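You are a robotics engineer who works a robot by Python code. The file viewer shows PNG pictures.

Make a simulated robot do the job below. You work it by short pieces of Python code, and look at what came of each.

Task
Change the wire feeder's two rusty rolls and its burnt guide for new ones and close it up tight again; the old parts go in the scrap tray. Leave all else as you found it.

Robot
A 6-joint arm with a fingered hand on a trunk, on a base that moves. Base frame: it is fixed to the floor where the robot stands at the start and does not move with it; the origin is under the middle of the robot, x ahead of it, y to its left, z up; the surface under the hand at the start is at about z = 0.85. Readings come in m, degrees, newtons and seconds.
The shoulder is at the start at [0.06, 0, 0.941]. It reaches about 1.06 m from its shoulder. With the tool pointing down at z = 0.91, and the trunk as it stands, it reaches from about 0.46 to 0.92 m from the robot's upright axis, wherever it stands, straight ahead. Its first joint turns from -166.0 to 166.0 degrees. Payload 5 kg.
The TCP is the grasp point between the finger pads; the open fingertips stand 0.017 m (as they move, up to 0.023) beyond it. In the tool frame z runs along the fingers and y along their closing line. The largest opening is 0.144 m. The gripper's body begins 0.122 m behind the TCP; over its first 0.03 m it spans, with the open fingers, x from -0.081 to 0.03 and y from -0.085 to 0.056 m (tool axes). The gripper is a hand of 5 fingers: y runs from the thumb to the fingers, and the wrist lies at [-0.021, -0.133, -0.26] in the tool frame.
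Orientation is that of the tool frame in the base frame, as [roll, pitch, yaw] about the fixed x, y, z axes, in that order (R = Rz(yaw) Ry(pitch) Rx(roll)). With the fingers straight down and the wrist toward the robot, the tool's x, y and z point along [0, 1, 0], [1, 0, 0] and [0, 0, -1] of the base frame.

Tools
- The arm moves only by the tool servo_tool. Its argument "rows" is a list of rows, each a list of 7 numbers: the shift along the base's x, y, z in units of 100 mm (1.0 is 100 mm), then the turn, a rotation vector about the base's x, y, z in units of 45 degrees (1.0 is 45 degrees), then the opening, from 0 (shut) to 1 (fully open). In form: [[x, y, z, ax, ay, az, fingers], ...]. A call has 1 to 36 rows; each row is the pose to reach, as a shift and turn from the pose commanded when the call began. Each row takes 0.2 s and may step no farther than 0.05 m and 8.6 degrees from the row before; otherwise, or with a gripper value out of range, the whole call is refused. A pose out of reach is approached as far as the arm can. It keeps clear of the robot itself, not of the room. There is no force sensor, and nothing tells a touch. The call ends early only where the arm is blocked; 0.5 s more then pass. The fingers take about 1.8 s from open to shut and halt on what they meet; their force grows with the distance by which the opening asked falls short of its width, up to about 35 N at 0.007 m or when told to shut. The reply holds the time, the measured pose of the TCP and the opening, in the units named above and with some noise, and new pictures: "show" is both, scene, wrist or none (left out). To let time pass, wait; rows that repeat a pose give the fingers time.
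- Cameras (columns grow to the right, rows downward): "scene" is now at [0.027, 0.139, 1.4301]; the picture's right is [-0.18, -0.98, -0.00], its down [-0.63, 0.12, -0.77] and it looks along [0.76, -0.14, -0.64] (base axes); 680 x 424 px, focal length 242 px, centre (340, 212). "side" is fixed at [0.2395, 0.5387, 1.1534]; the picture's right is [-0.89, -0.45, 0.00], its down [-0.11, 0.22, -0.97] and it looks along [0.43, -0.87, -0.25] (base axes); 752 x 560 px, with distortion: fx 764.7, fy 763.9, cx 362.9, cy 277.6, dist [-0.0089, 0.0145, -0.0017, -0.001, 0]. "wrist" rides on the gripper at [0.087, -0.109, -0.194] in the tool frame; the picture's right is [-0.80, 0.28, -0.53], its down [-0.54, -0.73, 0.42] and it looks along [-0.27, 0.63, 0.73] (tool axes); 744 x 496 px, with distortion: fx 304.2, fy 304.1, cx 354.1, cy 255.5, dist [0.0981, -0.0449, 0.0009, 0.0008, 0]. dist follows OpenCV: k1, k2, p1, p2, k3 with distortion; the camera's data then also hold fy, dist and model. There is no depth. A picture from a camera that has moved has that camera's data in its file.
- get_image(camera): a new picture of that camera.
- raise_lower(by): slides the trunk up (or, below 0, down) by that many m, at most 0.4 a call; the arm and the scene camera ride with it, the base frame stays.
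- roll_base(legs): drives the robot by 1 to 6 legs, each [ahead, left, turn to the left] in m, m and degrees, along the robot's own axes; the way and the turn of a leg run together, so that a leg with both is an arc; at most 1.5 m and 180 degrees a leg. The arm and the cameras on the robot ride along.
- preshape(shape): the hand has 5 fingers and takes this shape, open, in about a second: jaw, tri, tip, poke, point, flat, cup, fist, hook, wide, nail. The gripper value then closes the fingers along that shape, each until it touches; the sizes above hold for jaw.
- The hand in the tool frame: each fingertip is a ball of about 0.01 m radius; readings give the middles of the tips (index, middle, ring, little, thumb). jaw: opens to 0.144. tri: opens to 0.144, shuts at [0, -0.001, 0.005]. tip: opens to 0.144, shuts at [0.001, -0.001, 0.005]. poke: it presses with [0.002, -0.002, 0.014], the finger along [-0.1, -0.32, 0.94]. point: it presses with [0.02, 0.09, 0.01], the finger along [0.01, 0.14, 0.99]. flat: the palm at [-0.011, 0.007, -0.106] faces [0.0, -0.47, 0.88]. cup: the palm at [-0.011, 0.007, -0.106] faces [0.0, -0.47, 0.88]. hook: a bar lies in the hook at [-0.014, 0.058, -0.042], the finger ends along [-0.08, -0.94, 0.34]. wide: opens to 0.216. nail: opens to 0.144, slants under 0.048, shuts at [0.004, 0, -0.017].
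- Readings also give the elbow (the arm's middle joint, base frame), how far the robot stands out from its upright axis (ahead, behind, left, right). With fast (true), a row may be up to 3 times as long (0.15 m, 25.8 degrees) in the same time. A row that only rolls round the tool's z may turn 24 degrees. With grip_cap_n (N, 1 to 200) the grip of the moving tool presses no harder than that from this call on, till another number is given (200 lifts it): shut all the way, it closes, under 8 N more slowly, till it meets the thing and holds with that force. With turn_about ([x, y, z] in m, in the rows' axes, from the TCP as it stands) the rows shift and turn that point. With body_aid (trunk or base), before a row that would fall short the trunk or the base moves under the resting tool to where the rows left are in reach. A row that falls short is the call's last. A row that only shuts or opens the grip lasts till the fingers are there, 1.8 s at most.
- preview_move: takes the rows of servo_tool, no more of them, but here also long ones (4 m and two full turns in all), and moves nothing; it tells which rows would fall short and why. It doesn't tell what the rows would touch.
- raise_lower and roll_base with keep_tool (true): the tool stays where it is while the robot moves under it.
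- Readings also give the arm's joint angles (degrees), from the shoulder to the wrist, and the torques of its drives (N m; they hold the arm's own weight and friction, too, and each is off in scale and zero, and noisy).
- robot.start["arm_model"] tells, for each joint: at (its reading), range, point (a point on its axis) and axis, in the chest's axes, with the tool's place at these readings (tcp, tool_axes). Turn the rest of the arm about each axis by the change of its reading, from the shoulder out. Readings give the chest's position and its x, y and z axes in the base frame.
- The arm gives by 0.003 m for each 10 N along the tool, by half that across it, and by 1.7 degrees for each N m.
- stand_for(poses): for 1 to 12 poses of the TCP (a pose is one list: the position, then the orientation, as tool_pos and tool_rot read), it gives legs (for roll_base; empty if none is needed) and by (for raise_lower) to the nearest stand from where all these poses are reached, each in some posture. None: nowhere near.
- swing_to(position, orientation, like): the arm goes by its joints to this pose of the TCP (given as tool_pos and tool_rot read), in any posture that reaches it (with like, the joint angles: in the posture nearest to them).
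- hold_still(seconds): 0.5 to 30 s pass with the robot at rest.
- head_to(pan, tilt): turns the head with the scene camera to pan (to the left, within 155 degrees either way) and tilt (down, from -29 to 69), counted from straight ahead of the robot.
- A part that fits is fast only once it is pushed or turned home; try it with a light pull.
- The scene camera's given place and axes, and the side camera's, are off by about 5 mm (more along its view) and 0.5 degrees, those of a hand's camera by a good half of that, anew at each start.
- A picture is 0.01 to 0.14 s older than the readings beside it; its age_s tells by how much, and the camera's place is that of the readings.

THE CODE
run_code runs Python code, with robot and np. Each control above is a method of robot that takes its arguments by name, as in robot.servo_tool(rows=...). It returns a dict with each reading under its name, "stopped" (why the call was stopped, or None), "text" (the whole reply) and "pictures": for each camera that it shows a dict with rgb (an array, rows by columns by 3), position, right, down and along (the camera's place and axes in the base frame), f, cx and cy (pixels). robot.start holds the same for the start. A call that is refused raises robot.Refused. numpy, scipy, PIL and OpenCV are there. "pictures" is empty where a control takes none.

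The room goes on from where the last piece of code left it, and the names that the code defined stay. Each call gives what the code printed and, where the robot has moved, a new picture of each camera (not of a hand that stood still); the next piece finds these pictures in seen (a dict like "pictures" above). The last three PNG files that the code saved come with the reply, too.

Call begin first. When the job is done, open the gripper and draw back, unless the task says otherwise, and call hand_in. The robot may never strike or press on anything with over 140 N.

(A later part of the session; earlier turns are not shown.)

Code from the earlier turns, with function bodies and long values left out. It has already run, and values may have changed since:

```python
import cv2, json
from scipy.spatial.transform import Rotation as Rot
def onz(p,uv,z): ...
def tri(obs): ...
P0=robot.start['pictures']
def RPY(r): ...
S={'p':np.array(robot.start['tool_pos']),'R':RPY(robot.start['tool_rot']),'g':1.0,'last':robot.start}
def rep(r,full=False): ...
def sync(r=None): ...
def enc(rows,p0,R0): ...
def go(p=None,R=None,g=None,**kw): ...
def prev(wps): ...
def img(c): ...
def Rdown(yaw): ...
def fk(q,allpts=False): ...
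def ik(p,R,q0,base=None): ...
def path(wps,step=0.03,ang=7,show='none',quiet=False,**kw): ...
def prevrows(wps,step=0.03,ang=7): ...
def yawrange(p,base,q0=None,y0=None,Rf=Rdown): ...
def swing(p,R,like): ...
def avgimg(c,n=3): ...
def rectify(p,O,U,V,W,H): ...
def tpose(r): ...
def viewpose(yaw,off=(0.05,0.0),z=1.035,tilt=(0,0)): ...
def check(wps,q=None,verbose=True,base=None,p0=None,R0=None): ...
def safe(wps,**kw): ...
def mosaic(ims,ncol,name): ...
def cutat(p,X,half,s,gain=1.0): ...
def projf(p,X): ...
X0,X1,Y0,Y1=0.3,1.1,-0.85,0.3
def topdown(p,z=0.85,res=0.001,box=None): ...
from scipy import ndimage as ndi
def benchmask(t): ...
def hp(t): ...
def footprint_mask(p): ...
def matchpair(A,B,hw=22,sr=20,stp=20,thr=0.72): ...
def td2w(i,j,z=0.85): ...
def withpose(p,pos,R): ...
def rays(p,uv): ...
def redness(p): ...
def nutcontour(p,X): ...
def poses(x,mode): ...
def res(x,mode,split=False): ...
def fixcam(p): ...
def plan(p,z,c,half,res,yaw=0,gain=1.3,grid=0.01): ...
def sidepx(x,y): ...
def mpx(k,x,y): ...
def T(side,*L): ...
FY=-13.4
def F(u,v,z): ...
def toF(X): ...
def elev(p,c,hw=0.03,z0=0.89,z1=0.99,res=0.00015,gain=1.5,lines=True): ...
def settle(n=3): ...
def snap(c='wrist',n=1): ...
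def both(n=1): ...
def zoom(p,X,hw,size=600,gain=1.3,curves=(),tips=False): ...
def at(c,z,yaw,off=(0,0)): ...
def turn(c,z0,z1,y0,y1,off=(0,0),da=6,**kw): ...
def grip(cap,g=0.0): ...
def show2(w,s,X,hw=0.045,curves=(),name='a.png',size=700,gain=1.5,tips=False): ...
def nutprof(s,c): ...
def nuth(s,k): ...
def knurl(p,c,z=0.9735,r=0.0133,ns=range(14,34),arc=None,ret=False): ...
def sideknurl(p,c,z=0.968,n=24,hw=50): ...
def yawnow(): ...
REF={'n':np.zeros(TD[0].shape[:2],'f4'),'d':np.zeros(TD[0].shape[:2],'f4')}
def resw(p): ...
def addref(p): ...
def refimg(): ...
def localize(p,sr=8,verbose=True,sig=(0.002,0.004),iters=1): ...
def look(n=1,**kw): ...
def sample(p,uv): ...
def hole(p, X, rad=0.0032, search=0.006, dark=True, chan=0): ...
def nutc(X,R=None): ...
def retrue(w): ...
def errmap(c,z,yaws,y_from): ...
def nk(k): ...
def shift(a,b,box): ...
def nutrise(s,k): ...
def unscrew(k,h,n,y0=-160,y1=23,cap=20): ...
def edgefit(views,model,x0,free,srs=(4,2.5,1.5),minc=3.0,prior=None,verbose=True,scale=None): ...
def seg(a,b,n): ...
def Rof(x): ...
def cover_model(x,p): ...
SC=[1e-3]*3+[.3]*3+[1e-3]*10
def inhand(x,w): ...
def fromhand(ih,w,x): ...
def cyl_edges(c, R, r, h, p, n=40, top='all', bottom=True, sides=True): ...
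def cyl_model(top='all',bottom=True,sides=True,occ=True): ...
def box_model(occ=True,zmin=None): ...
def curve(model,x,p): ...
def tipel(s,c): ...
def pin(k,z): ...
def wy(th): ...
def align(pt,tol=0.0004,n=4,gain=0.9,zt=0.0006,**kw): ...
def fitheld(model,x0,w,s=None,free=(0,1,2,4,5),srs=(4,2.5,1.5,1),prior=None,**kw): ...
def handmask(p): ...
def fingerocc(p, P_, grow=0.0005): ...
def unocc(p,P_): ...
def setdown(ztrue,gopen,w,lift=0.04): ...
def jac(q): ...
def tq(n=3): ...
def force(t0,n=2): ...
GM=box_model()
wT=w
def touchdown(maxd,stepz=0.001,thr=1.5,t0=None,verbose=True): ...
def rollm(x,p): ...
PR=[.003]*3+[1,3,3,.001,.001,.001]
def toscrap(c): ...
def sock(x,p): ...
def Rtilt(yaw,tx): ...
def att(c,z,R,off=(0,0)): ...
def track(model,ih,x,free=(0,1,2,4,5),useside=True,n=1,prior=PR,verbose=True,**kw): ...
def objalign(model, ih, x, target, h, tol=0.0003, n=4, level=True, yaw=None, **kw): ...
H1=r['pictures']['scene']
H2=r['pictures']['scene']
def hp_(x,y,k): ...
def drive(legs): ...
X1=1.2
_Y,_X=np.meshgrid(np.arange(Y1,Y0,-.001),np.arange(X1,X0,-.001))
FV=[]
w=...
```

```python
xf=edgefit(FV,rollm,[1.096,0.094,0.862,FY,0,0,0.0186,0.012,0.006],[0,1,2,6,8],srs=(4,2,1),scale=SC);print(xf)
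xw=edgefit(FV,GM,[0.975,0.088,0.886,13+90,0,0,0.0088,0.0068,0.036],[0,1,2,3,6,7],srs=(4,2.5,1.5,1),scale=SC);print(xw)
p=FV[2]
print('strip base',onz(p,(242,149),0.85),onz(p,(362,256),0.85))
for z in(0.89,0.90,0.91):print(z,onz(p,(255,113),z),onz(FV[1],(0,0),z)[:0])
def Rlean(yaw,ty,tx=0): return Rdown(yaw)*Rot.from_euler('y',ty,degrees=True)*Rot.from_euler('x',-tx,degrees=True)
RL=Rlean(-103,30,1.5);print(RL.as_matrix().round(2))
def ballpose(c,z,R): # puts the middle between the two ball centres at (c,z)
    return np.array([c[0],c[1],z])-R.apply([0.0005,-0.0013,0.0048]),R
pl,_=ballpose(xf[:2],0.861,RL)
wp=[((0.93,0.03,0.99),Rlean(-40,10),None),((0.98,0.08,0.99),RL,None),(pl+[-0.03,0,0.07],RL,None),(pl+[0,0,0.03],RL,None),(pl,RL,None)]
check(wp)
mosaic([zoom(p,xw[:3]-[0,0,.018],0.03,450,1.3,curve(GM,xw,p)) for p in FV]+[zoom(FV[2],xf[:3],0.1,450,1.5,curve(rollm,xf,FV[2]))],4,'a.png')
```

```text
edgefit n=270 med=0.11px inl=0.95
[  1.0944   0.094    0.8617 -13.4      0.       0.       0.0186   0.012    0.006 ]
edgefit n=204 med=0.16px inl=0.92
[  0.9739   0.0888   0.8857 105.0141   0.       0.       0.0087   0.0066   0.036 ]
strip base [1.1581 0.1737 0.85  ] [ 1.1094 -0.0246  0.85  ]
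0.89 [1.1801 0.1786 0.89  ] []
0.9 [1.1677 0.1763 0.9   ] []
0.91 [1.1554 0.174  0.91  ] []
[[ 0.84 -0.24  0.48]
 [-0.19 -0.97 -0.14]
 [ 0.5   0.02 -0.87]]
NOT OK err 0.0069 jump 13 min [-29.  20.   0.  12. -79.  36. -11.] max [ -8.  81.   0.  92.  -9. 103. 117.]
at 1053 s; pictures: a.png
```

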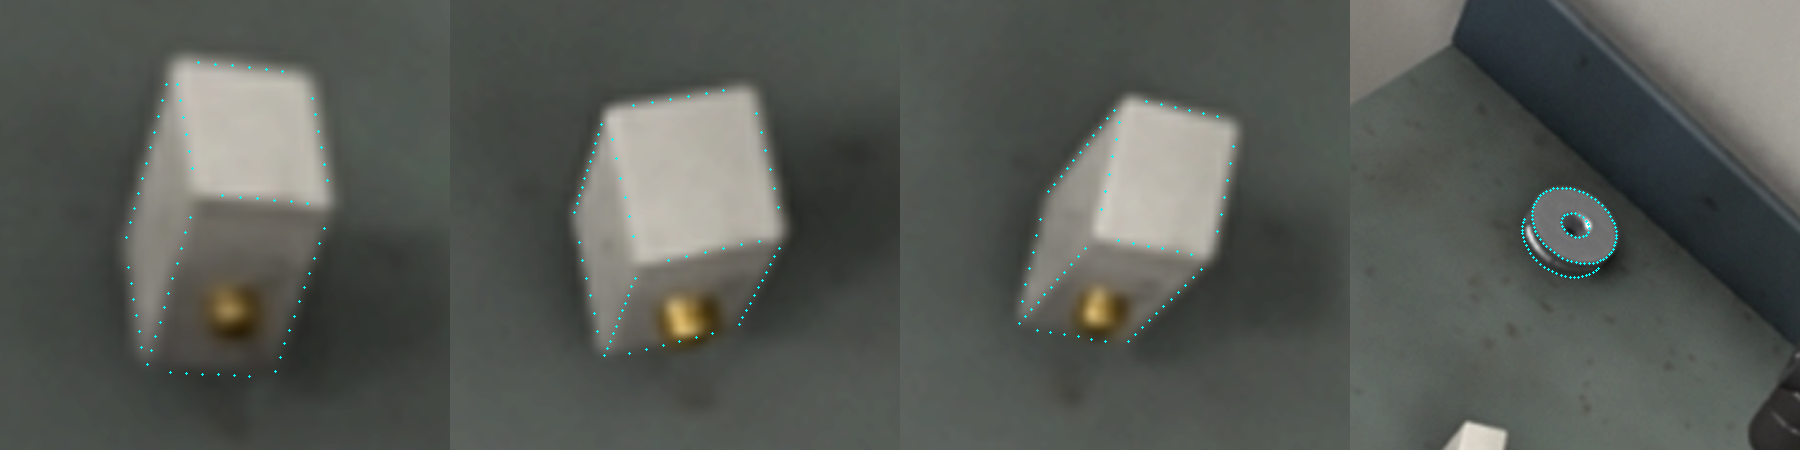

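```python
NW=np.array([np.cos(np.radians(-13.6)),np.sin(np.radians(-13.6)),0]);DW=NW@[1.1385,0.094,0]
HANDPTS=[((0,0.032,0.006),0.0095),((0,0.036,0.016),0.004),((0,0.046,-0.011),0.013),((0,0.058,-0.045),0.013),((0.005,0.06,-0.1),0.02),((0,-0.034,0.004),0.011),((0,-0.048,-0.022),0.014),((0.034,-0.05,-0.12),0.005),((0.087,-0.109,-0.194),0.03),((-0.05,0.04,-0.08),0.02),((-0.012,0.035,-0.055),0.014),((-0.07,0.0,-0.1),0.02)]
for yw,ln in((-103,40),(-90,30),(-80,30),(-75,30),(-70,30),(-80,35)):
    R=Rlean(yw,ln,1.5);pl,_=ballpose(xf[:2],0.861,R)
    cl=min(DW-NW@(pl+R.apply(h))-r for h,r in HANDPTS);zl=min((pl+R.apply(h))[2]-r for h,r in HANDPTS[8:])
    print(yw,ln,'wall clearance %.3f low %.3f'%(cl,zl),end=' ')
    check([((0.93,0.03,0.99),Rlean(-40,10),None),((0.98,0.08,0.99),R,None),(pl+[-0.03,0,0.07],R,None),(pl+[0,0,0.03],R,None),(pl,R,None)])
```

```text
-103 40 wall clearance 0.032 low 0.874 ok err 0.0000 jump 14 min [-31.  20.   0.  40. -81.  36. -11.] max [ -8.  68.   0.  94.  -9.  86. 135.]
-90 30 wall clearance 0.025 low 0.890 ok err 0.0000 jump 13 min [-27.  20.   0.  45. -73.  36. -11.] max [ -8.  63.   0.  92.  -9.  77. 117.]
-80 30 wall clearance 0.019 low 0.890 ok err 0.0000 jump 12 min [-25.  20.   0.  57. -70.  36. -11.] max [ -8.  56.   0.  92.  -9.  63. 116.]
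-75 30 wall clearance 0.015 low 0.890 ok err 0.0000 jump 13 min [-24.  20.   0.  61. -69.  36. -11.] max [ -8.  54.   0.  92.  -9.  56. 115.]
-70 30 wall clearance 0.011 low 0.890 ok err 0.0000 jump 12 min [-23.  20.   0.  65. -68.  36. -11.] max [ -8.  52.   0.  93.  -9.  50. 114.]
-80 35 wall clearance 0.019 low 0.882 ok err 0.0000 jump 13 min [-25.  20.   0.  64. -75.  36. -11.] max [ -8.  53.   0.  94.  -9.  57. 127.]
at 1053 s; pictures: none, as the robot has not moved
```

```python
RL=Rlean(-88,30,1.5);pl,_=ballpose(xf[:2],0.861,RL);E0=np.array([0.003,-0.004,0])
safe([((0.93,0.03,0.99),Rlean(-40,10),None),((0.98,0.08,0.99),RL,None),(pl+[-0.035,0,0.07]+E0,RL,None)],ang=6)
w,s=both(2);w=localize(w,sr=12,sig=(0.005,0.01),iters=2);addref(w)
go(pl+[0,0,0.03]+(w['cp']-w['tp']),step=0.01)
w,s=align(pl+[0,0,0.03],n=3)
x_=edgefit([w],rollm,xf,[0,1],srs=(4,2,1),scale=SC);print(x_,(w['tR']*w['cR'].inv()).as_rotvec(degrees=True))
mosaic([zoom(w,xf[:3],0.06,600,1.8,curve(rollm,x_,w),tips=True)],1,'a.png')
```

```text
t=1057.2 pos=[1.0589, 0.0873, 0.9359] rot=[178.2, -29.8, 2.1] w=0.0406 stop=None J=[-26.2, 49.1, 0.0, 59.6, -71.5, 73.1, 112.7]
loc n=202 res=0.10px true-read [-1.7  5.9 -0.9] true-cmd [-2.3  4.5 -0.1] [-0.02  0.04  0.13]
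t=1059.4 pos=[1.0937, 0.0871, 0.896] rot=[178.3, -29.9, 2.2] w=0.0406 stop=None J=[-25.6, 58.9, 0.0, 48.0, -71.0, 74.0, 110.4]
localize: few matches 0
align err [-2.21  5.61 -1.17]
localize: few matches 3
align err [0.39 0.21 0.73]
localize: few matches 3
align err [0.39 0.31 0.83]
edgefit n=31 med=0.54px inl=0.55
[  1.0944   0.0939   0.8617 -13.4      0.       0.       0.0186   0.012    0.006 ] [-0.2596 -0.0093 -0.05  ]
at 1062 s; pictures: scene, wrist, side, a.png
```

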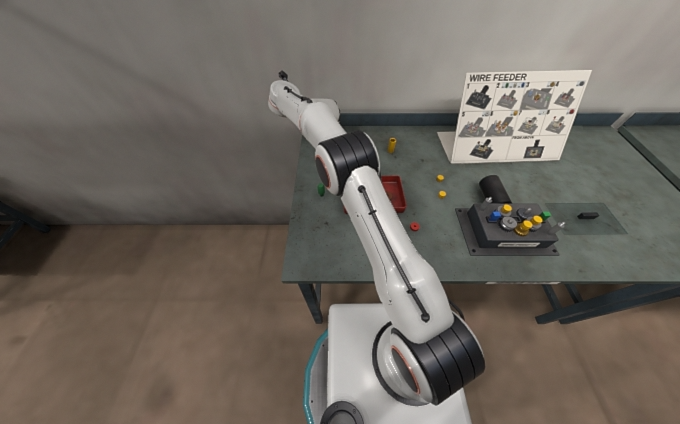

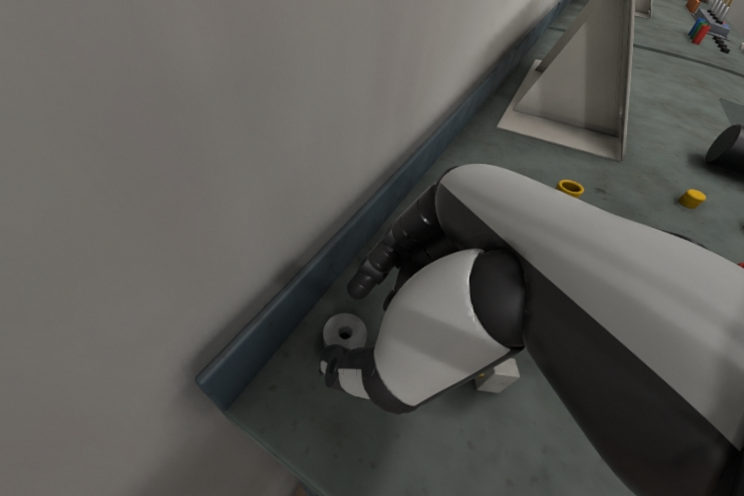

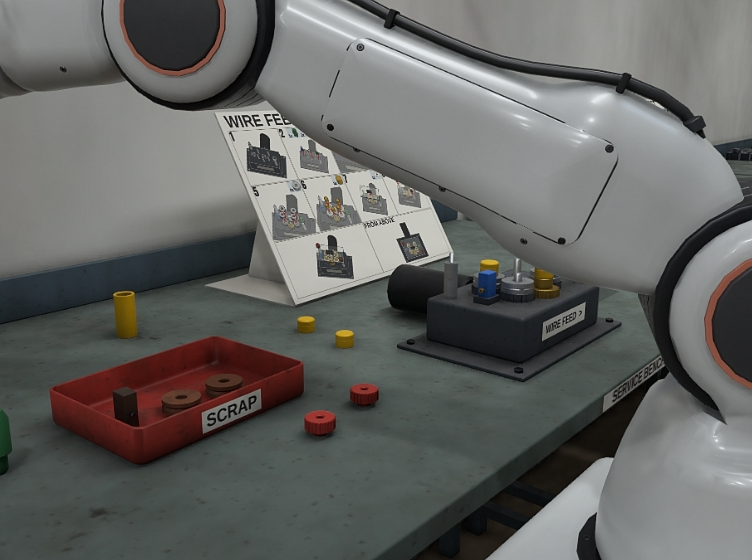

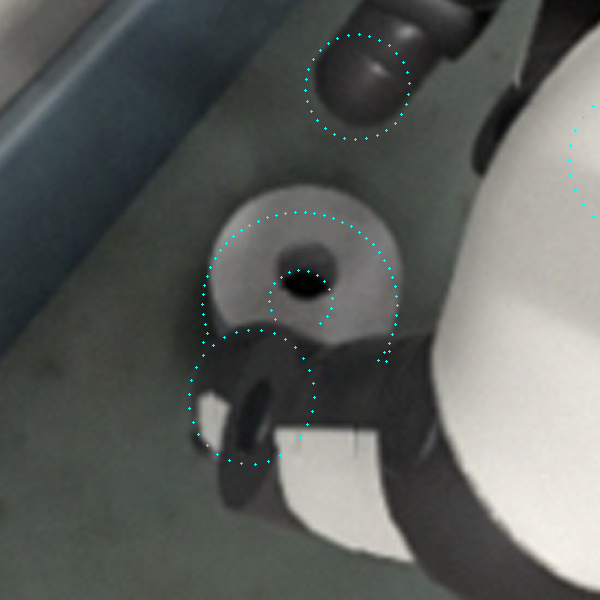

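```python
def rollrel(guess,z=0.862):
    w,s=both(1)
    X,sc=hole(w,np.r_[guess[:2],z],0.0186,0.012,dark=False,chan=1)
    x=edgefit([w],rollm,[*X,FY,0,0,0.0186,0.012,0.006],[0,1],srs=(3,2,1),scale=SC);return w,s,x
x_=xf.copy()
for zz in(0.03,0.03,0.014,0.014):
    w,s,x_=rollrel(x_);tgt,_=ballpose(x_[:2],0.861+zz,RL);e=tgt-w['tp'];print(x_[:2],(e*1e3).round(1))
    go(S['p']+e,step=0.005,quiet=True)
w,s,x_=rollrel(x_);tgt,_=ballpose(x_[:2],0.861,RL);print(((tgt-w['tp'])*1e3).round(1))
mosaic([zoom(w,xf[:3],0.06,600,1.8,curve(rollm,x_,w),tips=True)],1,'a.png')
```

```text
edgefit n=72 med=0.11px inl=0.93
[1.0953 0.0878] [ 1.2 -5.8  0.7]
edgefit n=55 med=0.07px inl=0.95
[1.0954 0.0871] [-0.4 -0.7 -1.1]
edgefit n=56 med=0.08px inl=0.89
[1.0946 0.0864] [ -0.3   0.2 -15.9]
edgefit n=75 med=0.09px inl=0.97
[1.0948 0.0874] [0.2 0.3 1. ]
edgefit n=73 med=0.13px inl=0.92
[  0.4  -0.5 -15.1]
at 1068 s; pictures: scene, wrist, side, a.png
```

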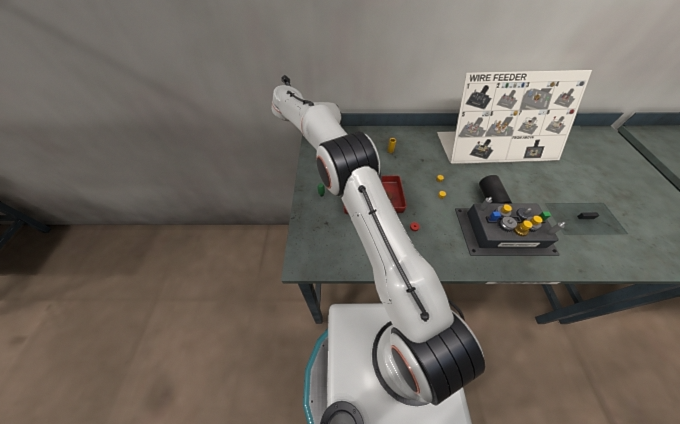

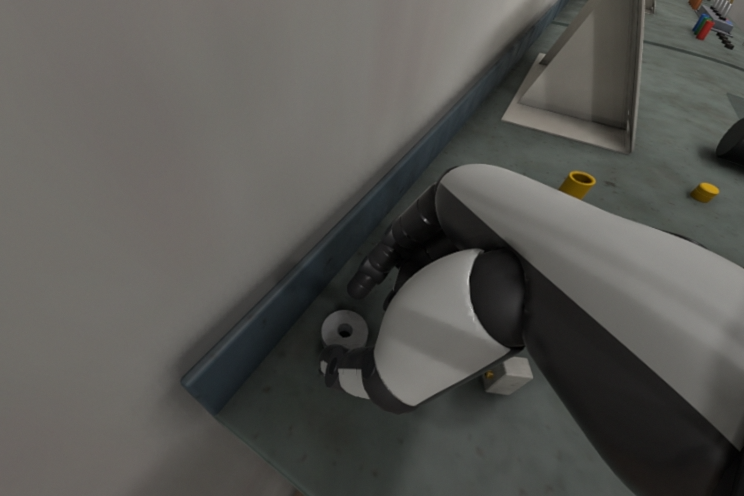

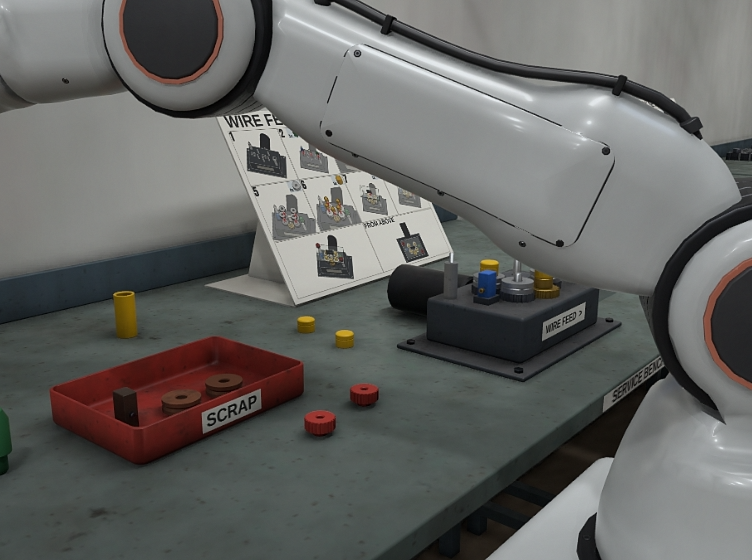

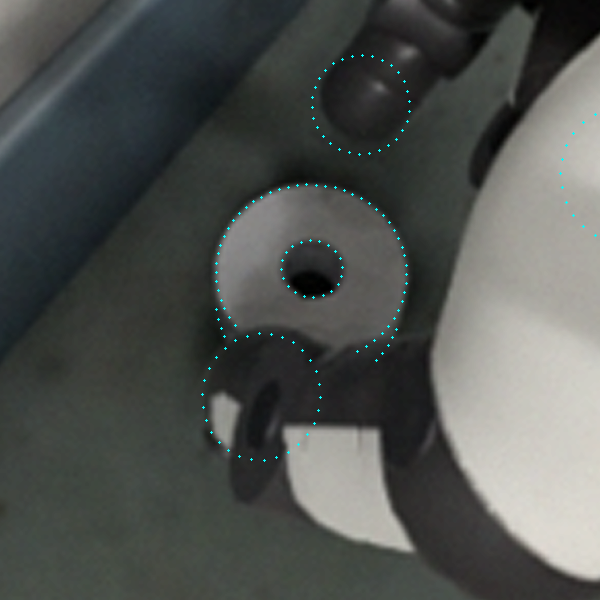

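```python
t0=tq();go(S['p']+[0.0003,-0.0003,-0.010],step=0.004,quiet=True);print(force(t0))
d,f=touchdown(0.010,0.001,2.5,t0)
w,s,x_=rollrel(x_);print('roll in tool',inhand(x_,w)[0],'balls z',[(w['tp']+w['tR'].apply(w['tips'][i])).round(4) for i in(0,4)])
grip(12);print(force(t0));wg,sg=both()
go(S['p']+[0,0,0.008],step=0.002,quiet=True);print(force(t0))
def rollheld(x0):
    w,s=both(2);x=edgefit([w],rollm,x0,(0,1,2,4,5),srs=(4,2.5,1.5,1),minc=2,scale=SC,prior=PR);print(x[:6],inhand(x,w)[0],w['w']);return w,x
x0=x_.copy();x0[2]+=0.006
w,xr=rollheld(x0);ihr=inhand(xr,w)
robot.hold_still(seconds=6);w,xr=rollheld(xr);ihr=inhand(xr,w)
mosaic([zoom(p,xf[:3],0.045,600,1.8,c_) for p,c_ in((wg,()),(w,curve(rollm,xr,w)))],2,'a.png')
```

```text
[ 0.8 -0.2 -0.5]
[(1.0, [0.5, -0.3, 0.2]), (2.0, [0.7, -0.2, 1.9]), (3.0, [0.2, -0.4, 4.1])]
edgefit n=83 med=0.10px inl=0.96
roll in tool [-0.0011 -0.0019  0.0066] balls z [array([1.0976, 0.0553, 0.8631]), array([1.0944, 0.1191, 0.8649])]
grip w 0.0297 tips [0.0, 0.0218, 0.0059] [-0.0129, -0.002, -0.0838] [0.0002, -0.0294, 0.0033]
[-0.2  1.   3.2]
[ 0.4 -0.1  1. ]
edgefit n=68 med=0.09px inl=0.91
[  1.0946   0.0835   0.8652 -13.4      9.1673  -0.355 ] [-0.0026  0.0024  0.0105] 0.0259
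edgefit n=68 med=0.10px inl=0.91
[  1.0946   0.0838   0.8654 -13.4      8.7164   1.0762] [-0.0024  0.0022  0.0106] 0.0231
at 1087 s; pictures: scene, wrist, side, a.png
```

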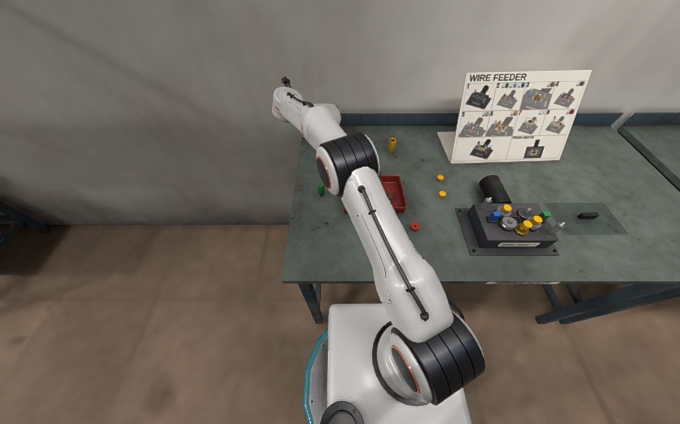

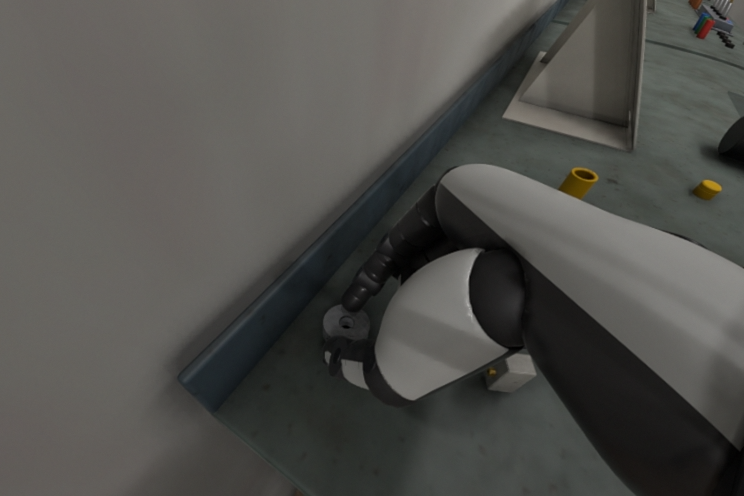

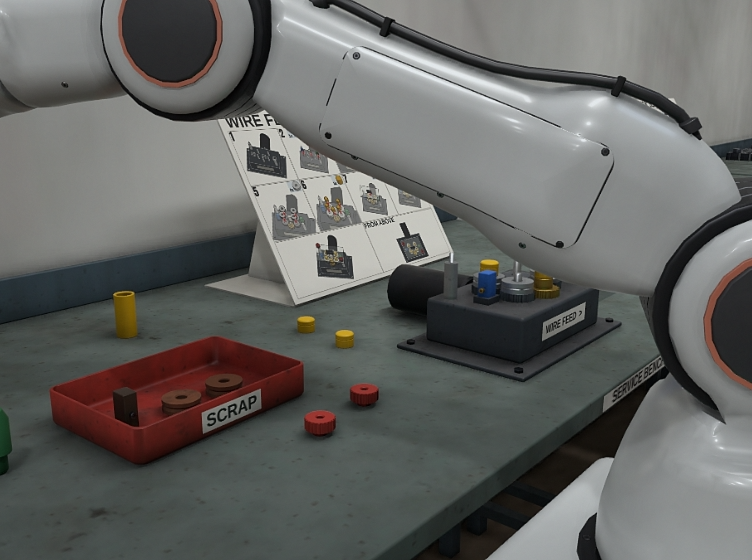

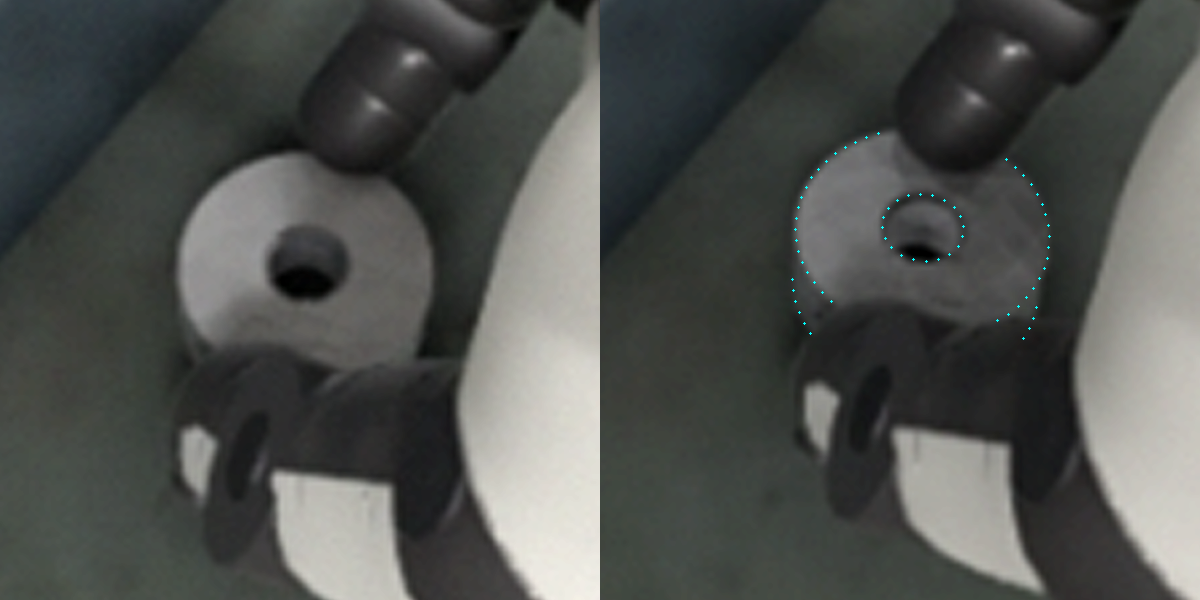

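```python
go(S['p']-[0,0,0.003],step=0.001,quiet=True)
go(g=0.31,quiet=True);settle(3)
go(S['p']+[0,0,0.004],quiet=True)
w,s,x_=rollrel(x_);tgt,_=ballpose(x_[:2],0.861,RL);e=tgt-w['tp'];print(x_[:3],(e*1e3).round(1))
mosaic([zoom(w,xf[:3],0.06,600,1.8,curve(rollm,x_,w),tips=True)],1,'a.png')
```

```text
edgefit n=83 med=0.08px inl=0.98
[1.0954 0.0861 0.862 ] [  0.4  -1.8 -10.8]
at 1091 s; pictures: scene, wrist, side, a.png
```

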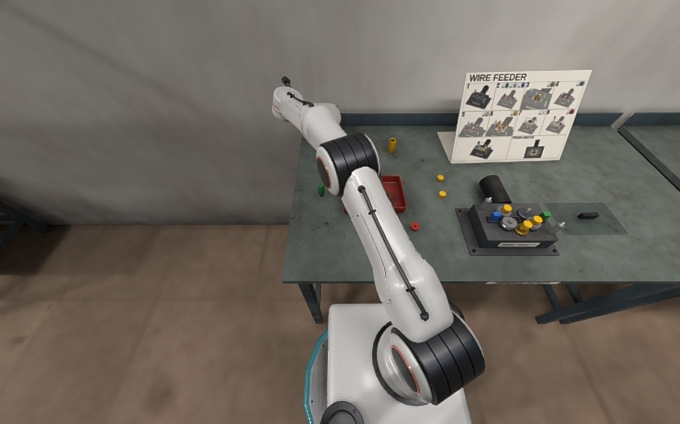

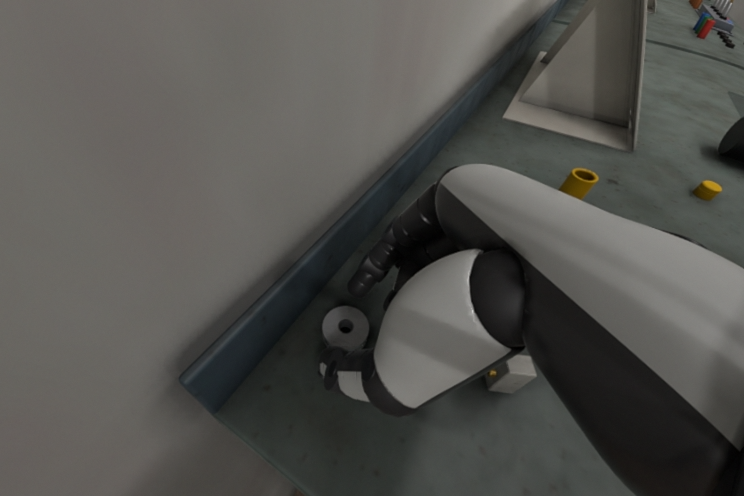

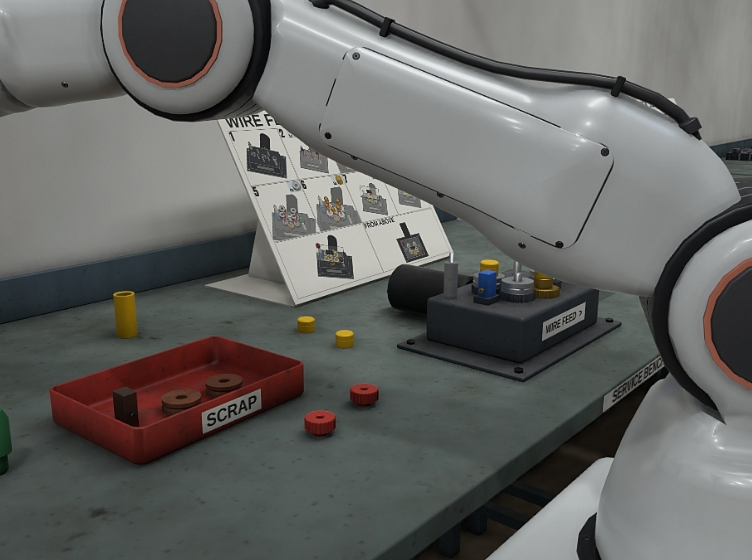

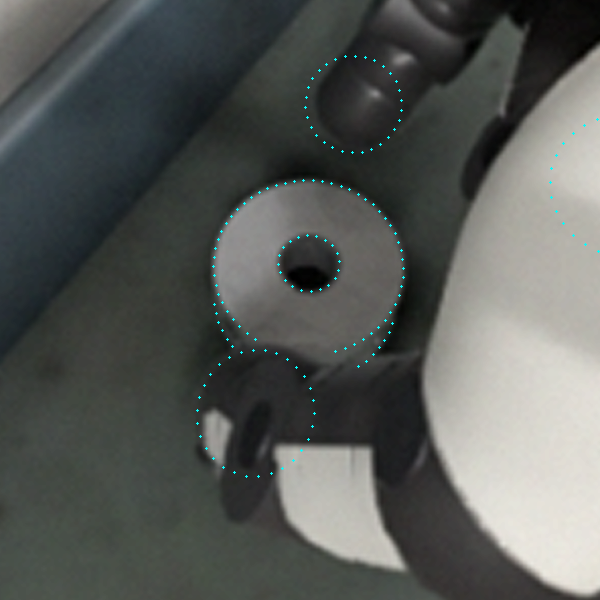

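```python
go(S['p']+[e[0],e[1],-0.004],step=0.003,quiet=True);t0=tq()
d,f=touchdown(0.008,0.001,1.2,t0)
go(S['p']+[0,0,0.0012],quiet=True);print(force(t0))
grip(5);print(force(t0))
w,s,x_=rollrel(x_);ih0=inhand(x_,w);print(ih0[0])
def slide(d,n):
    global x_
    for i in range(n):
        go(S['p']+np.array(d)/n,step=0.004,quiet=True)
        w,s,x_=rollrel(S['last']['tool_pos']+S['R'].apply(ih0[0]));ih=inhand(x_,w)[0];print(x_[:2],ih,w['w'],force(t0,1))
        if np.linalg.norm((ih-ih0[0]))>0.005:print('lagging');return False
    return True
ok=slide([-0.035,-0.10,0],4)
if ok: ok=slide([-0.05,0.0,0],3)
```

```text
[(1.0, [0.1, -0.1, -0.1]), (2.0, [0.1, -0.1, -0.0]), (3.0, [0.0, 0.0, 1.6])]
[-0.2  0.4  0. ]
grip w 0.0322 tips [0.0003, 0.0248, 0.0054] [-0.0124, -0.0054, -0.0808] [0.0002, -0.0271, 0.0038]
[-0.4  0.4  0.7]
edgefit n=68 med=0.10px inl=0.96
[-0.0018  0.0009  0.0084]
edgefit n=65 med=0.13px inl=0.86
[1.0869 0.0572] [-0.0018  0.0014  0.0099] 0.0322 [0.2 0.2 2.6]
edgefit n=60 med=0.08px inl=0.93
[1.0797 0.0331] [-0.0015  0.0009  0.0104] 0.0331 [0.2 1.5 4.6]
edgefit n=56 med=0.08px inl=0.93
[1.0722 0.0088] [-0.0004  0.0007  0.0124] 0.0297 [0.6 1.1 6.7]
edgefit n=52 med=0.10px inl=0.94
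[ 1.0658 -0.0147] [ 0.0012 -0.0009  0.0129] 0.0297 [-0.   2.3  8.4]
lagging
at 1111 s; pictures: scene, wrist, side
```

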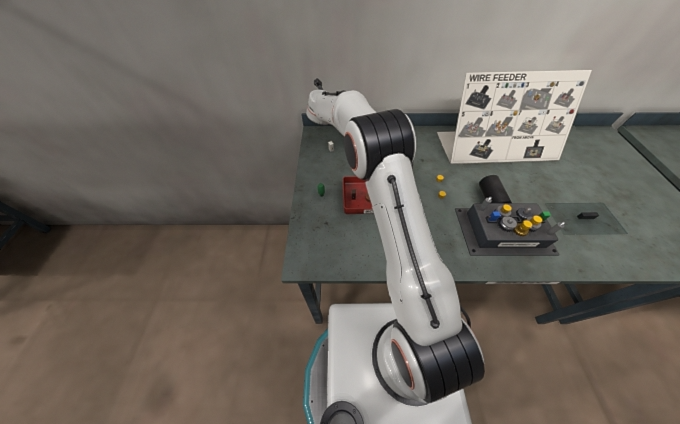

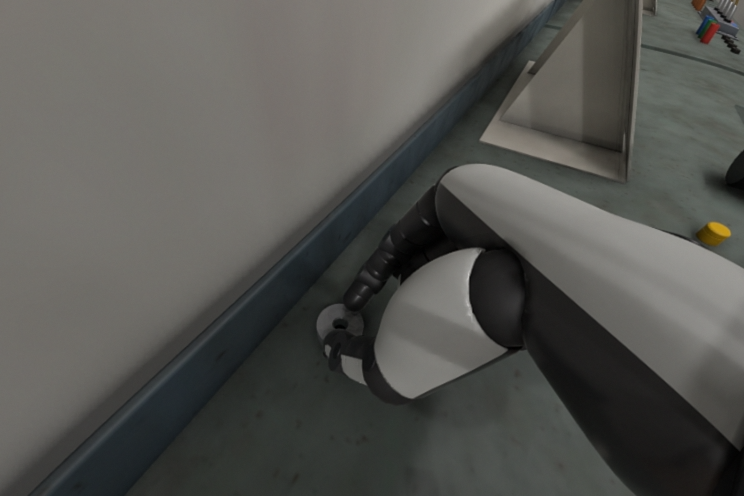

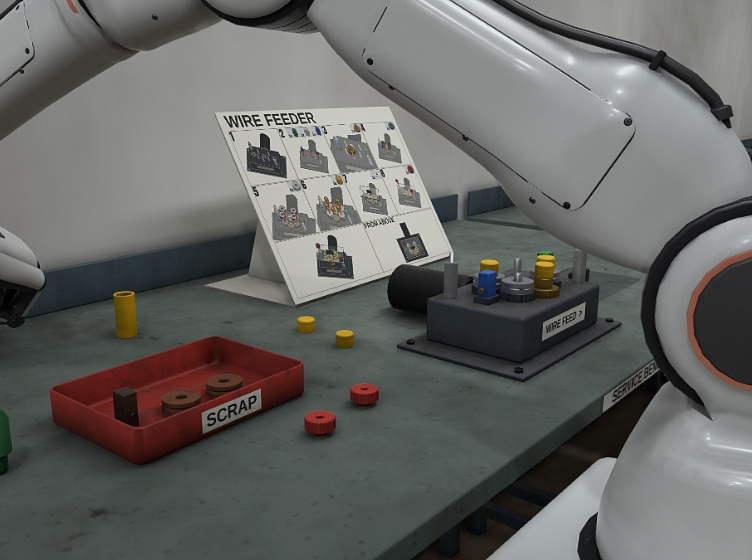

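```python
go(g=0.31,quiet=True);settle(2);go(S['p']+[0,0,0.022],step=0.005,quiet=True)
RF=Rlean(-100,25,1.5)
w,s,x_=rollrel(x_);print(x_[:2])
go(S['p']+[0,0,0.003],RF,quiet=True);go(g=0.2,quiet=True)
for zz in(0.024,0.024):
    w,s,x_=rollrel(x_);dirb=np.array([np.cos(np.radians(-10)),np.sin(np.radians(-10))])
    tgt,_=ballpose(x_[:2]+0.020*dirb,0.861+zz,RF);e=tgt-w['tp'];print(x_[:2],(e*1e3).round(1));go(S['p']+e,step=0.005,quiet=True)
t0=tq()
for i in range(3):
    go(S['p']-[0,0,0.005],quiet=True);f=force(t0);print(f);assert abs(f).max()<2
d,f=touchdown(0.012,0.001,1.2,t0)
go(S['p']+[0,0,0.002],quiet=True)
w,s,x_=rollrel(x_);print(x_[:2],inhand(x_,w)[0],w['tp'])
mosaic([zoom(w,x_[:3],0.06,600,1.8,curve(rollm,x_,w),tips=True)],1,'a.png')
```

```text
edgefit n=71 med=0.09px inl=0.93
[ 1.0657 -0.015 ]
edgefit n=52 med=0.08px inl=0.98
[ 1.0659 -0.0138] [24.8 -2.9 -5.6]
edgefit n=22 med=0.09px inl=0.91
[ 1.0663 -0.0147] [-0.2  0.1  0.6]
[ 0.2 -0.   0.1]
[ 1.  -0.2 -0.4]
[ 0.8  0.1 -0. ]
[(1.0, [0.4, -0.1, 0.0]), (2.0, [0.4, 0.0, 0.1]), (3.0, [0.7, -0.2, -0.2]), (4.0, [0.6, -0.0, -0.0]), (5.0, [0.5, -0.1, -0.1]), (6.0, [0.4, 0.0, 0.2]), (7.0, [0.4, 0.1, 0.7]), (8.0, [-0.1, 0.2, 2.9])]
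edgefit n=36 med=0.17px inl=0.83
[ 1.065 -0.015] [-0.019  -0.001   0.0001] [ 1.0817 -0.0189  0.8702]
at 1135 s; pictures: scene, wrist, side, a.png
```

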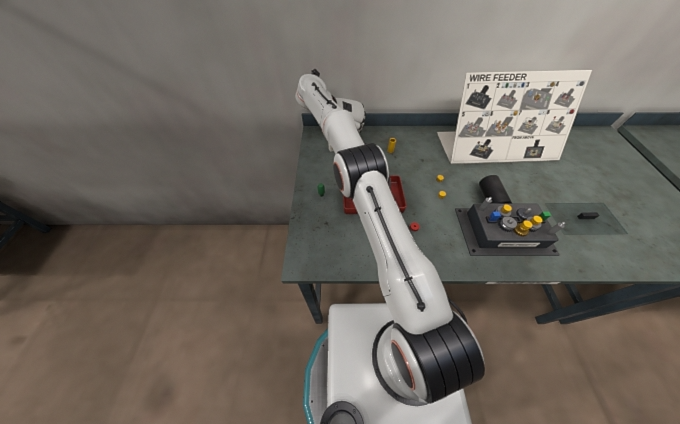

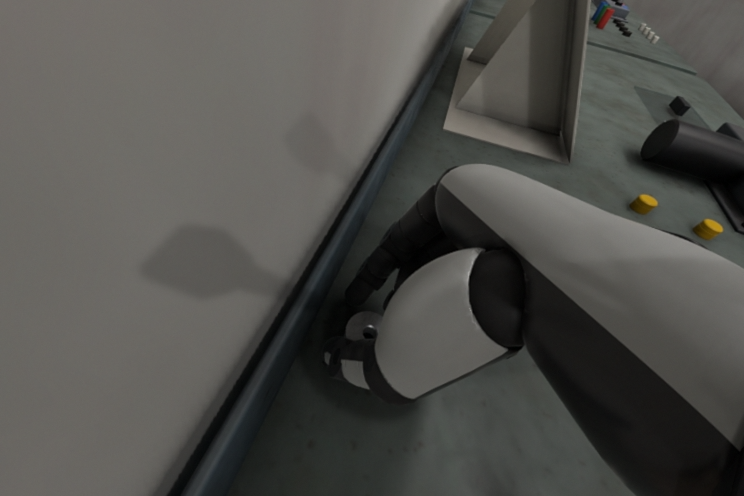

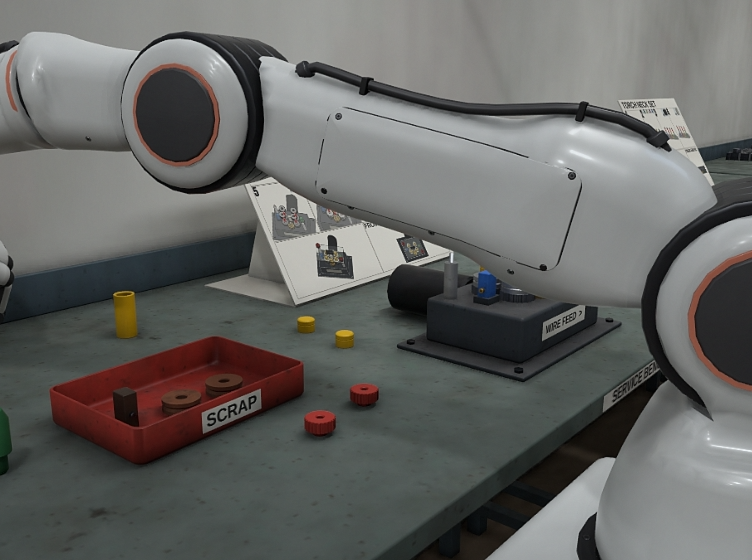

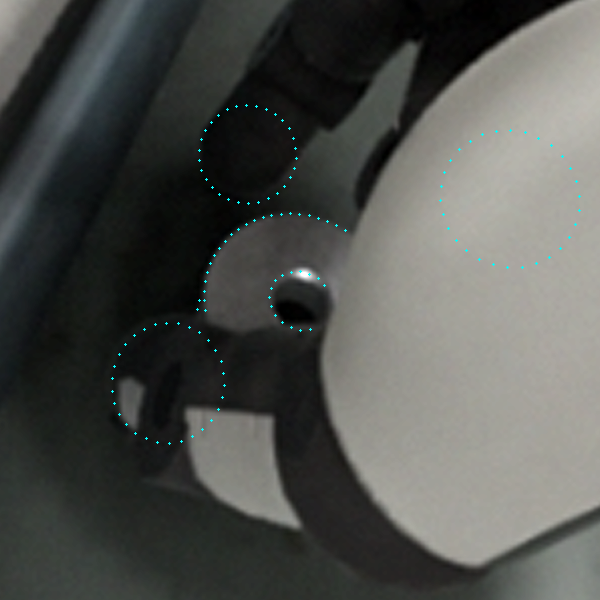

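```python
print(S['last']['joint angles']);assert check([(S['p']+[-0.078,0.004,0],None,None)])
ih0=inhand(x_,w)
for i in range(4):
    go(S['p']+np.array([-0.078,0.004,0])/4,step=0.004,quiet=True)
    w,s,x_=rollrel(S['last']['tool_pos']+S['R'].apply(ih0[0]));ih=inhand(x_,w)[0];f=force(t0,1);print(x_[:2],ih,f)
    if abs(f).max()>5 or np.linalg.norm(ih-ih0[0])>0.011:break
go(S['p']+[0.004,0,0.002],quiet=True);go(S['p']+[0,0,0.05],step=0.01,quiet=True)
xF=x_.copy()
```

```text
[-18.9, 68.2, 0.0, 32.9, -71.4, 87.2, 100.8]
ok err 0.0000 jump 15 min [-20.  49.   0.  33. -71.  75. 101.] max [-19.  68.   0.  67. -71.  87. 118.]
edgefit n=39 med=0.25px inl=0.82
[ 1.0504 -0.0158] [-0.0134  0.0011  0.0025] [1.1 0.2 1.4]
edgefit n=46 med=0.29px inl=0.74
[ 1.0309 -0.0157] [-0.0139  0.0009  0.0026] [1.6 0.6 1.7]
edgefit n=38 med=0.23px inl=0.82
[ 1.0112 -0.0146] [-0.0137  0.0008  0.0022] [1.6 1.2 2.5]
edgefit n=37 med=0.17px inl=0.86
[ 0.9924 -0.0138] [-0.0136  0.0011  0.0027] [1.9 1.4 3.4]
at 1147 s; pictures: scene, wrist, side
```

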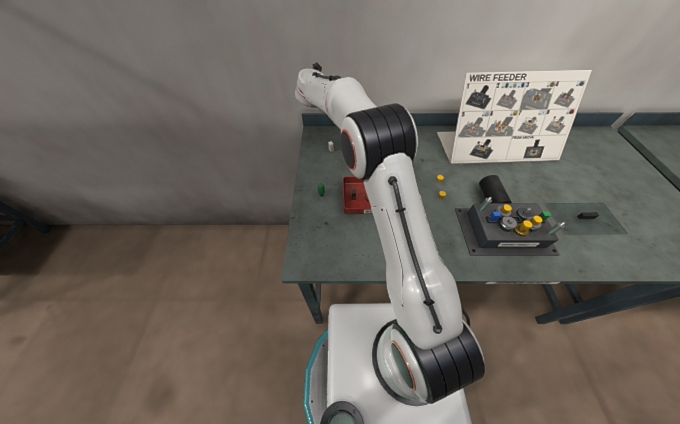

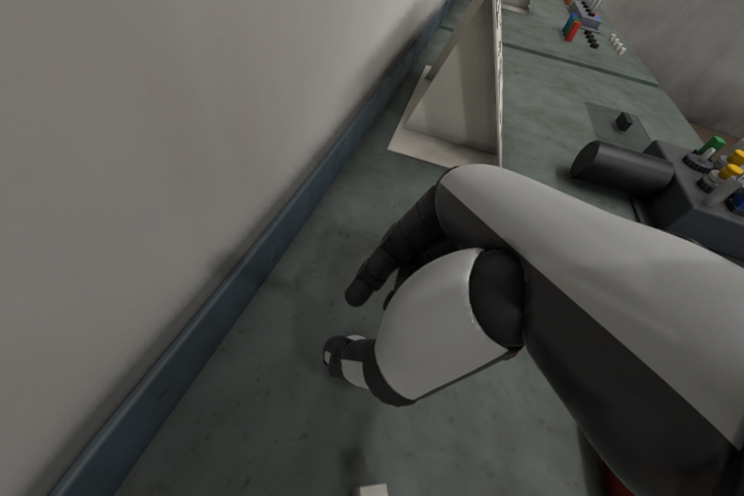

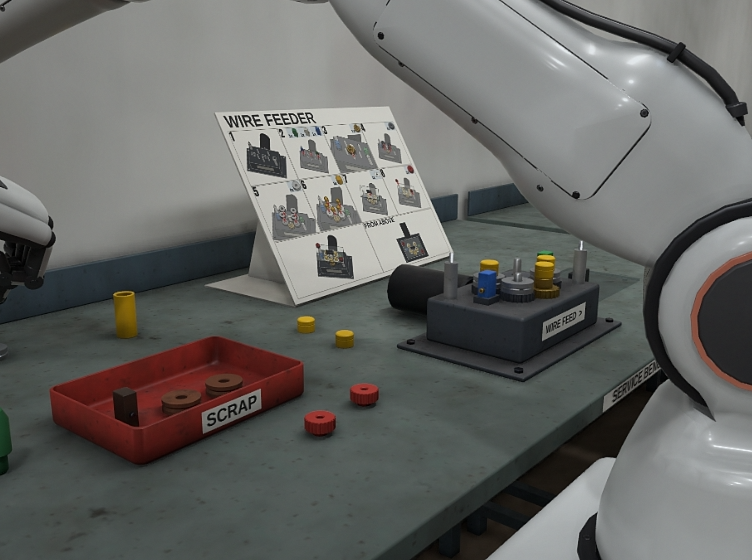

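```python
safe([(S['p']+[-0.04,0,0.06],None,None),((0.93,-0.01,0.98),Rlean(-50,10),None),((0.95,-0.01,0.96),Rdown(-20),None)],ang=6)
robot.preshape(shape='nail');S['g']=1;go(g=0.32,quiet=True)
w,s=both(2);w=localize(w,sr=14,sig=(0.005,0.01),iters=2);print(w['tips'],w['w'])
X,sc=hole(w,np.r_[xF[:2]+[0,0.005],0.862],0.0186,0.012,dark=False,chan=1)
xf=edgefit([w],rollm,[*X,FY,0,0,0.0186,0.012,0.006],[0,1],srs=(3,2,1),scale=SC);print(xf[:3])
mid=(w['tips'][0]+w['tips'][4])/2;print(mid)
NOFFn=(0.002,-0.0008)
p_,R_=att(xf[:2],0.88,Rdown(-20),NOFFn)
safe([(p_+(w['cp']-w['tp']),R_,None)],step=0.015,quiet=True)
w,s=align(p_,n=3)
mosaic([zoom(w,xf[:3],0.07,600,1.8,curve(rollm,xf,w),tips=True)],1,'a.png')
```

```text
t=1150.8 pos=[0.948, -0.0119, 0.9607] rot=[-179.9, 0.2, 70.2] w=0.0279 stop=None J=[-8.1, 26.5, 0.0, 85.5, -26.2, 38.3, 15.7]
loc n=55 res=0.07px true-read [-1.   5.4 -0.1] true-cmd [-3.1  3.1  0.9] [0.08 0.17 0.18]
[[ 0.0022  0.0329 -0.0164]
 [-0.0137 -0.006  -0.0662]
 [-0.0359 -0.0099 -0.078 ]
 [-0.0517 -0.0117 -0.0878]
 [ 0.0024 -0.0351 -0.0167]] 0.0437
edgefit n=83 med=0.10px inl=0.88
[ 0.9921 -0.0081  0.862 ]
[ 0.0023 -0.0011 -0.0166]
localize: few matches 5
align err [-1.45  5.31 -1.1 ]
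localize: few matches 6
align err [-0.55  1.11  0.  ]
localize: few matches 0
align err [0.95 0.01 0.7 ]
at 1159 s; pictures: scene, wrist, side, a.png
```

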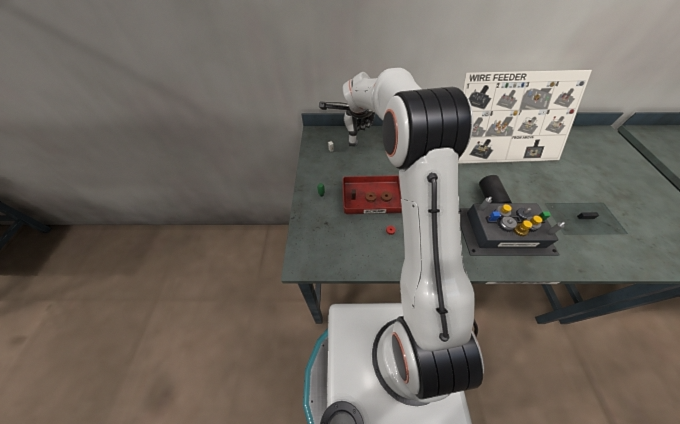

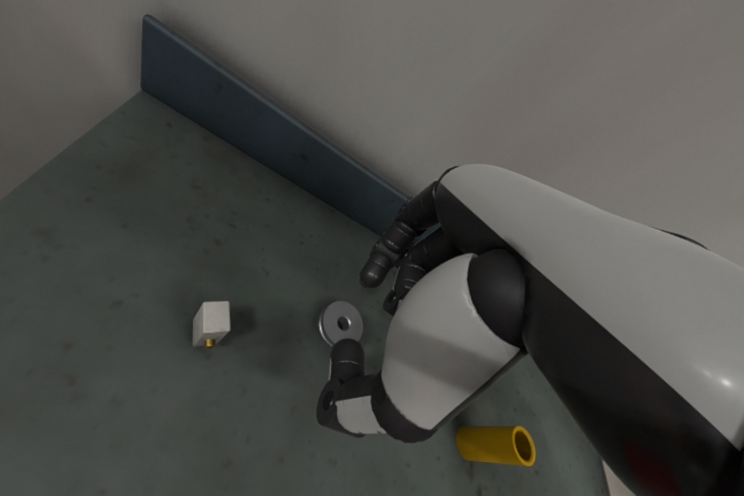

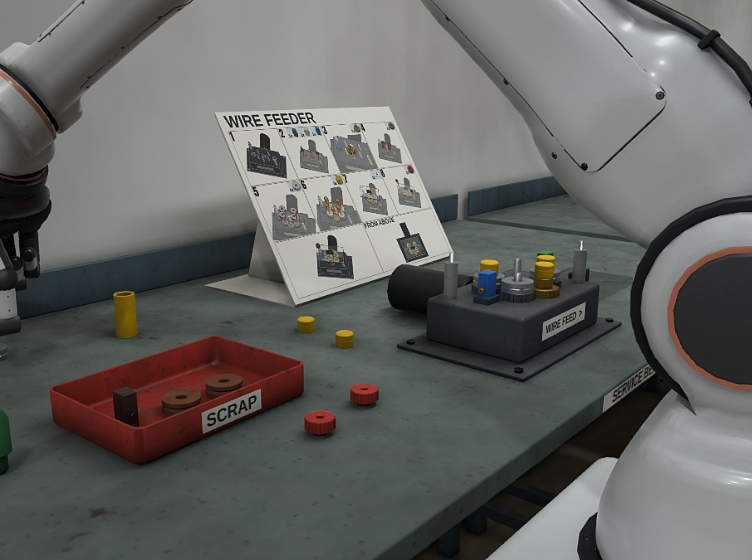

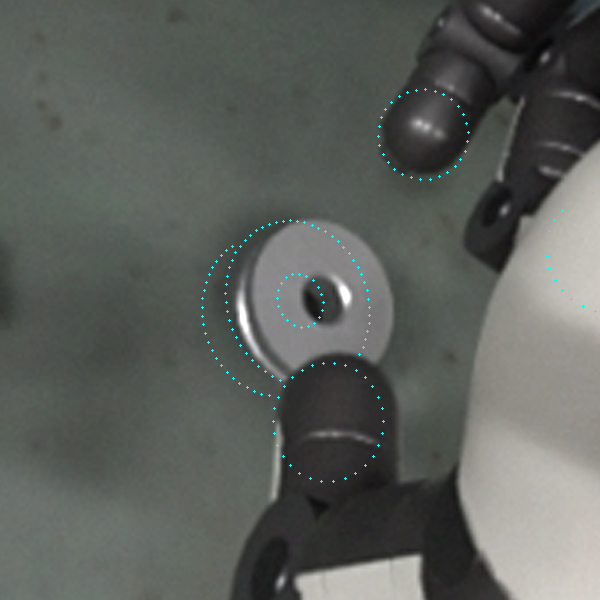

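```python
def benchmask(t):
    f=cv2.GaussianBlur(t.astype('f4'),(0,0),2.0);r,g,b=f[...,0],f[...,1],f[...,2]
    m=(g>r*1.015)&(g<r*1.22)&(g>b*1.005)&(g>42)&(g<150)
    m=ndi.binary_closing(m,iterations=2)
    return ndi.binary_erosion(m,iterations=4)
x_=xf.copy()
for zt in(0.88,0.862,0.862,0.852):
    w,s,x_=rollrel(x_);tgt,_=att(x_[:2],zt,R_,NOFFn);e=tgt-w['tp'];print(x_[:2],(e*1e3).round(1));go(S['p']+e,step=0.005,quiet=True)
    if zt==0.88:t0=tq()
print(force(t0))
d,f=touchdown(0.012,0.001,2.5,t0)
w,s,x_=rollrel(x_);w2_=localize(w,sr=12,sig=(0.005,0.01));print('roll in tool',inhand(x_,w)[0],'balls',[(w2_['tp']+w2_['tR'].apply(w['tips'][i])).round(4) for i in(0,4)])
grip(8);print(force(t0));wg,sg=both()
go(S['p']+[0,0,0.008],step=0.002,quiet=True);print(force(t0))
x0=x_.copy();x0[2]+=0.006
w,xr=rollheld(x0);ihr=inhand(xr,w)
robot.hold_still(seconds=10);w,xr=rollheld(xr);ihr=inhand(xr,w);print(w['tips'][[0,4]])
mosaic([zoom(p,xf[:3],0.045,600,1.8,c_) for p,c_ in((wg,()),(w,curve(rollm,xr,w)))],2,'a.png')
```

```text
edgefit n=73 med=0.11px inl=0.92
[ 0.9936 -0.0147] [ 2.5 -6.5  0.7]
edgefit n=73 med=0.06px inl=0.90
[ 0.9938 -0.0133] [ -0.2  -0.  -17.4]
edgefit n=37 med=0.14px inl=0.68
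[ 0.9911 -0.0091] [-2.3  3.6  0.3]
edgefit n=39 med=0.17px inl=0.74
[ 0.991  -0.0102] [  0.3  -0.7 -11.6]
[ 0.6 -0.1 -0.2]
[(1.0, [0.5, -0.1, -0.3]), (2.0, [0.4, -0.1, 0.0]), (3.0, [0.4, -0.2, 0.2]), (4.0, [0.6, -0.4, -0.4]), (5.0, [0.6, -0.1, -0.1]), (6.0, [1.1, 0.1, 0.1]), (7.0, [0.5, -0.1, 1.1]), (8.0, [0.8, 0.6, 2.6])]
edgefit n=50 med=0.17px inl=0.70
loc n=29 res=0.22px true-read [-2.   4.8 -0.2] true-cmd [-3.8  3.9  2.2] [0.12 0.45 0.19]
roll in tool [ 0.0025 -0.0014 -0.0175] balls [array([ 1.0216, -0.0169,  0.86  ]), array([0.9581, 0.0066, 0.8633])]
grip w 0.0316 tips [0.0034, 0.0257, -0.0161] [-0.0121, -0.0038, -0.0834] [0.0032, -0.0276, -0.0177]
[0.6 0.3 0.9]
[ 0.5 -0.1 -0.9]
edgefit n=52 med=0.28px inl=0.75
[  0.9926  -0.0133   0.8651 -13.4    -15.8641  -1.8983] [-0.0003  0.0011 -0.0135] 0.0315
edgefit n=52 med=0.27px inl=0.83
[  0.9954  -0.0167   0.8591 -13.4    -17.2728  -7.0779] [-0.0025  0.0049 -0.0075] 0.0315
[[ 0.0034  0.0257 -0.0161]
 [ 0.0032 -0.0276 -0.0177]]
at 1192 s; pictures: scene, wrist, side, a.png
```

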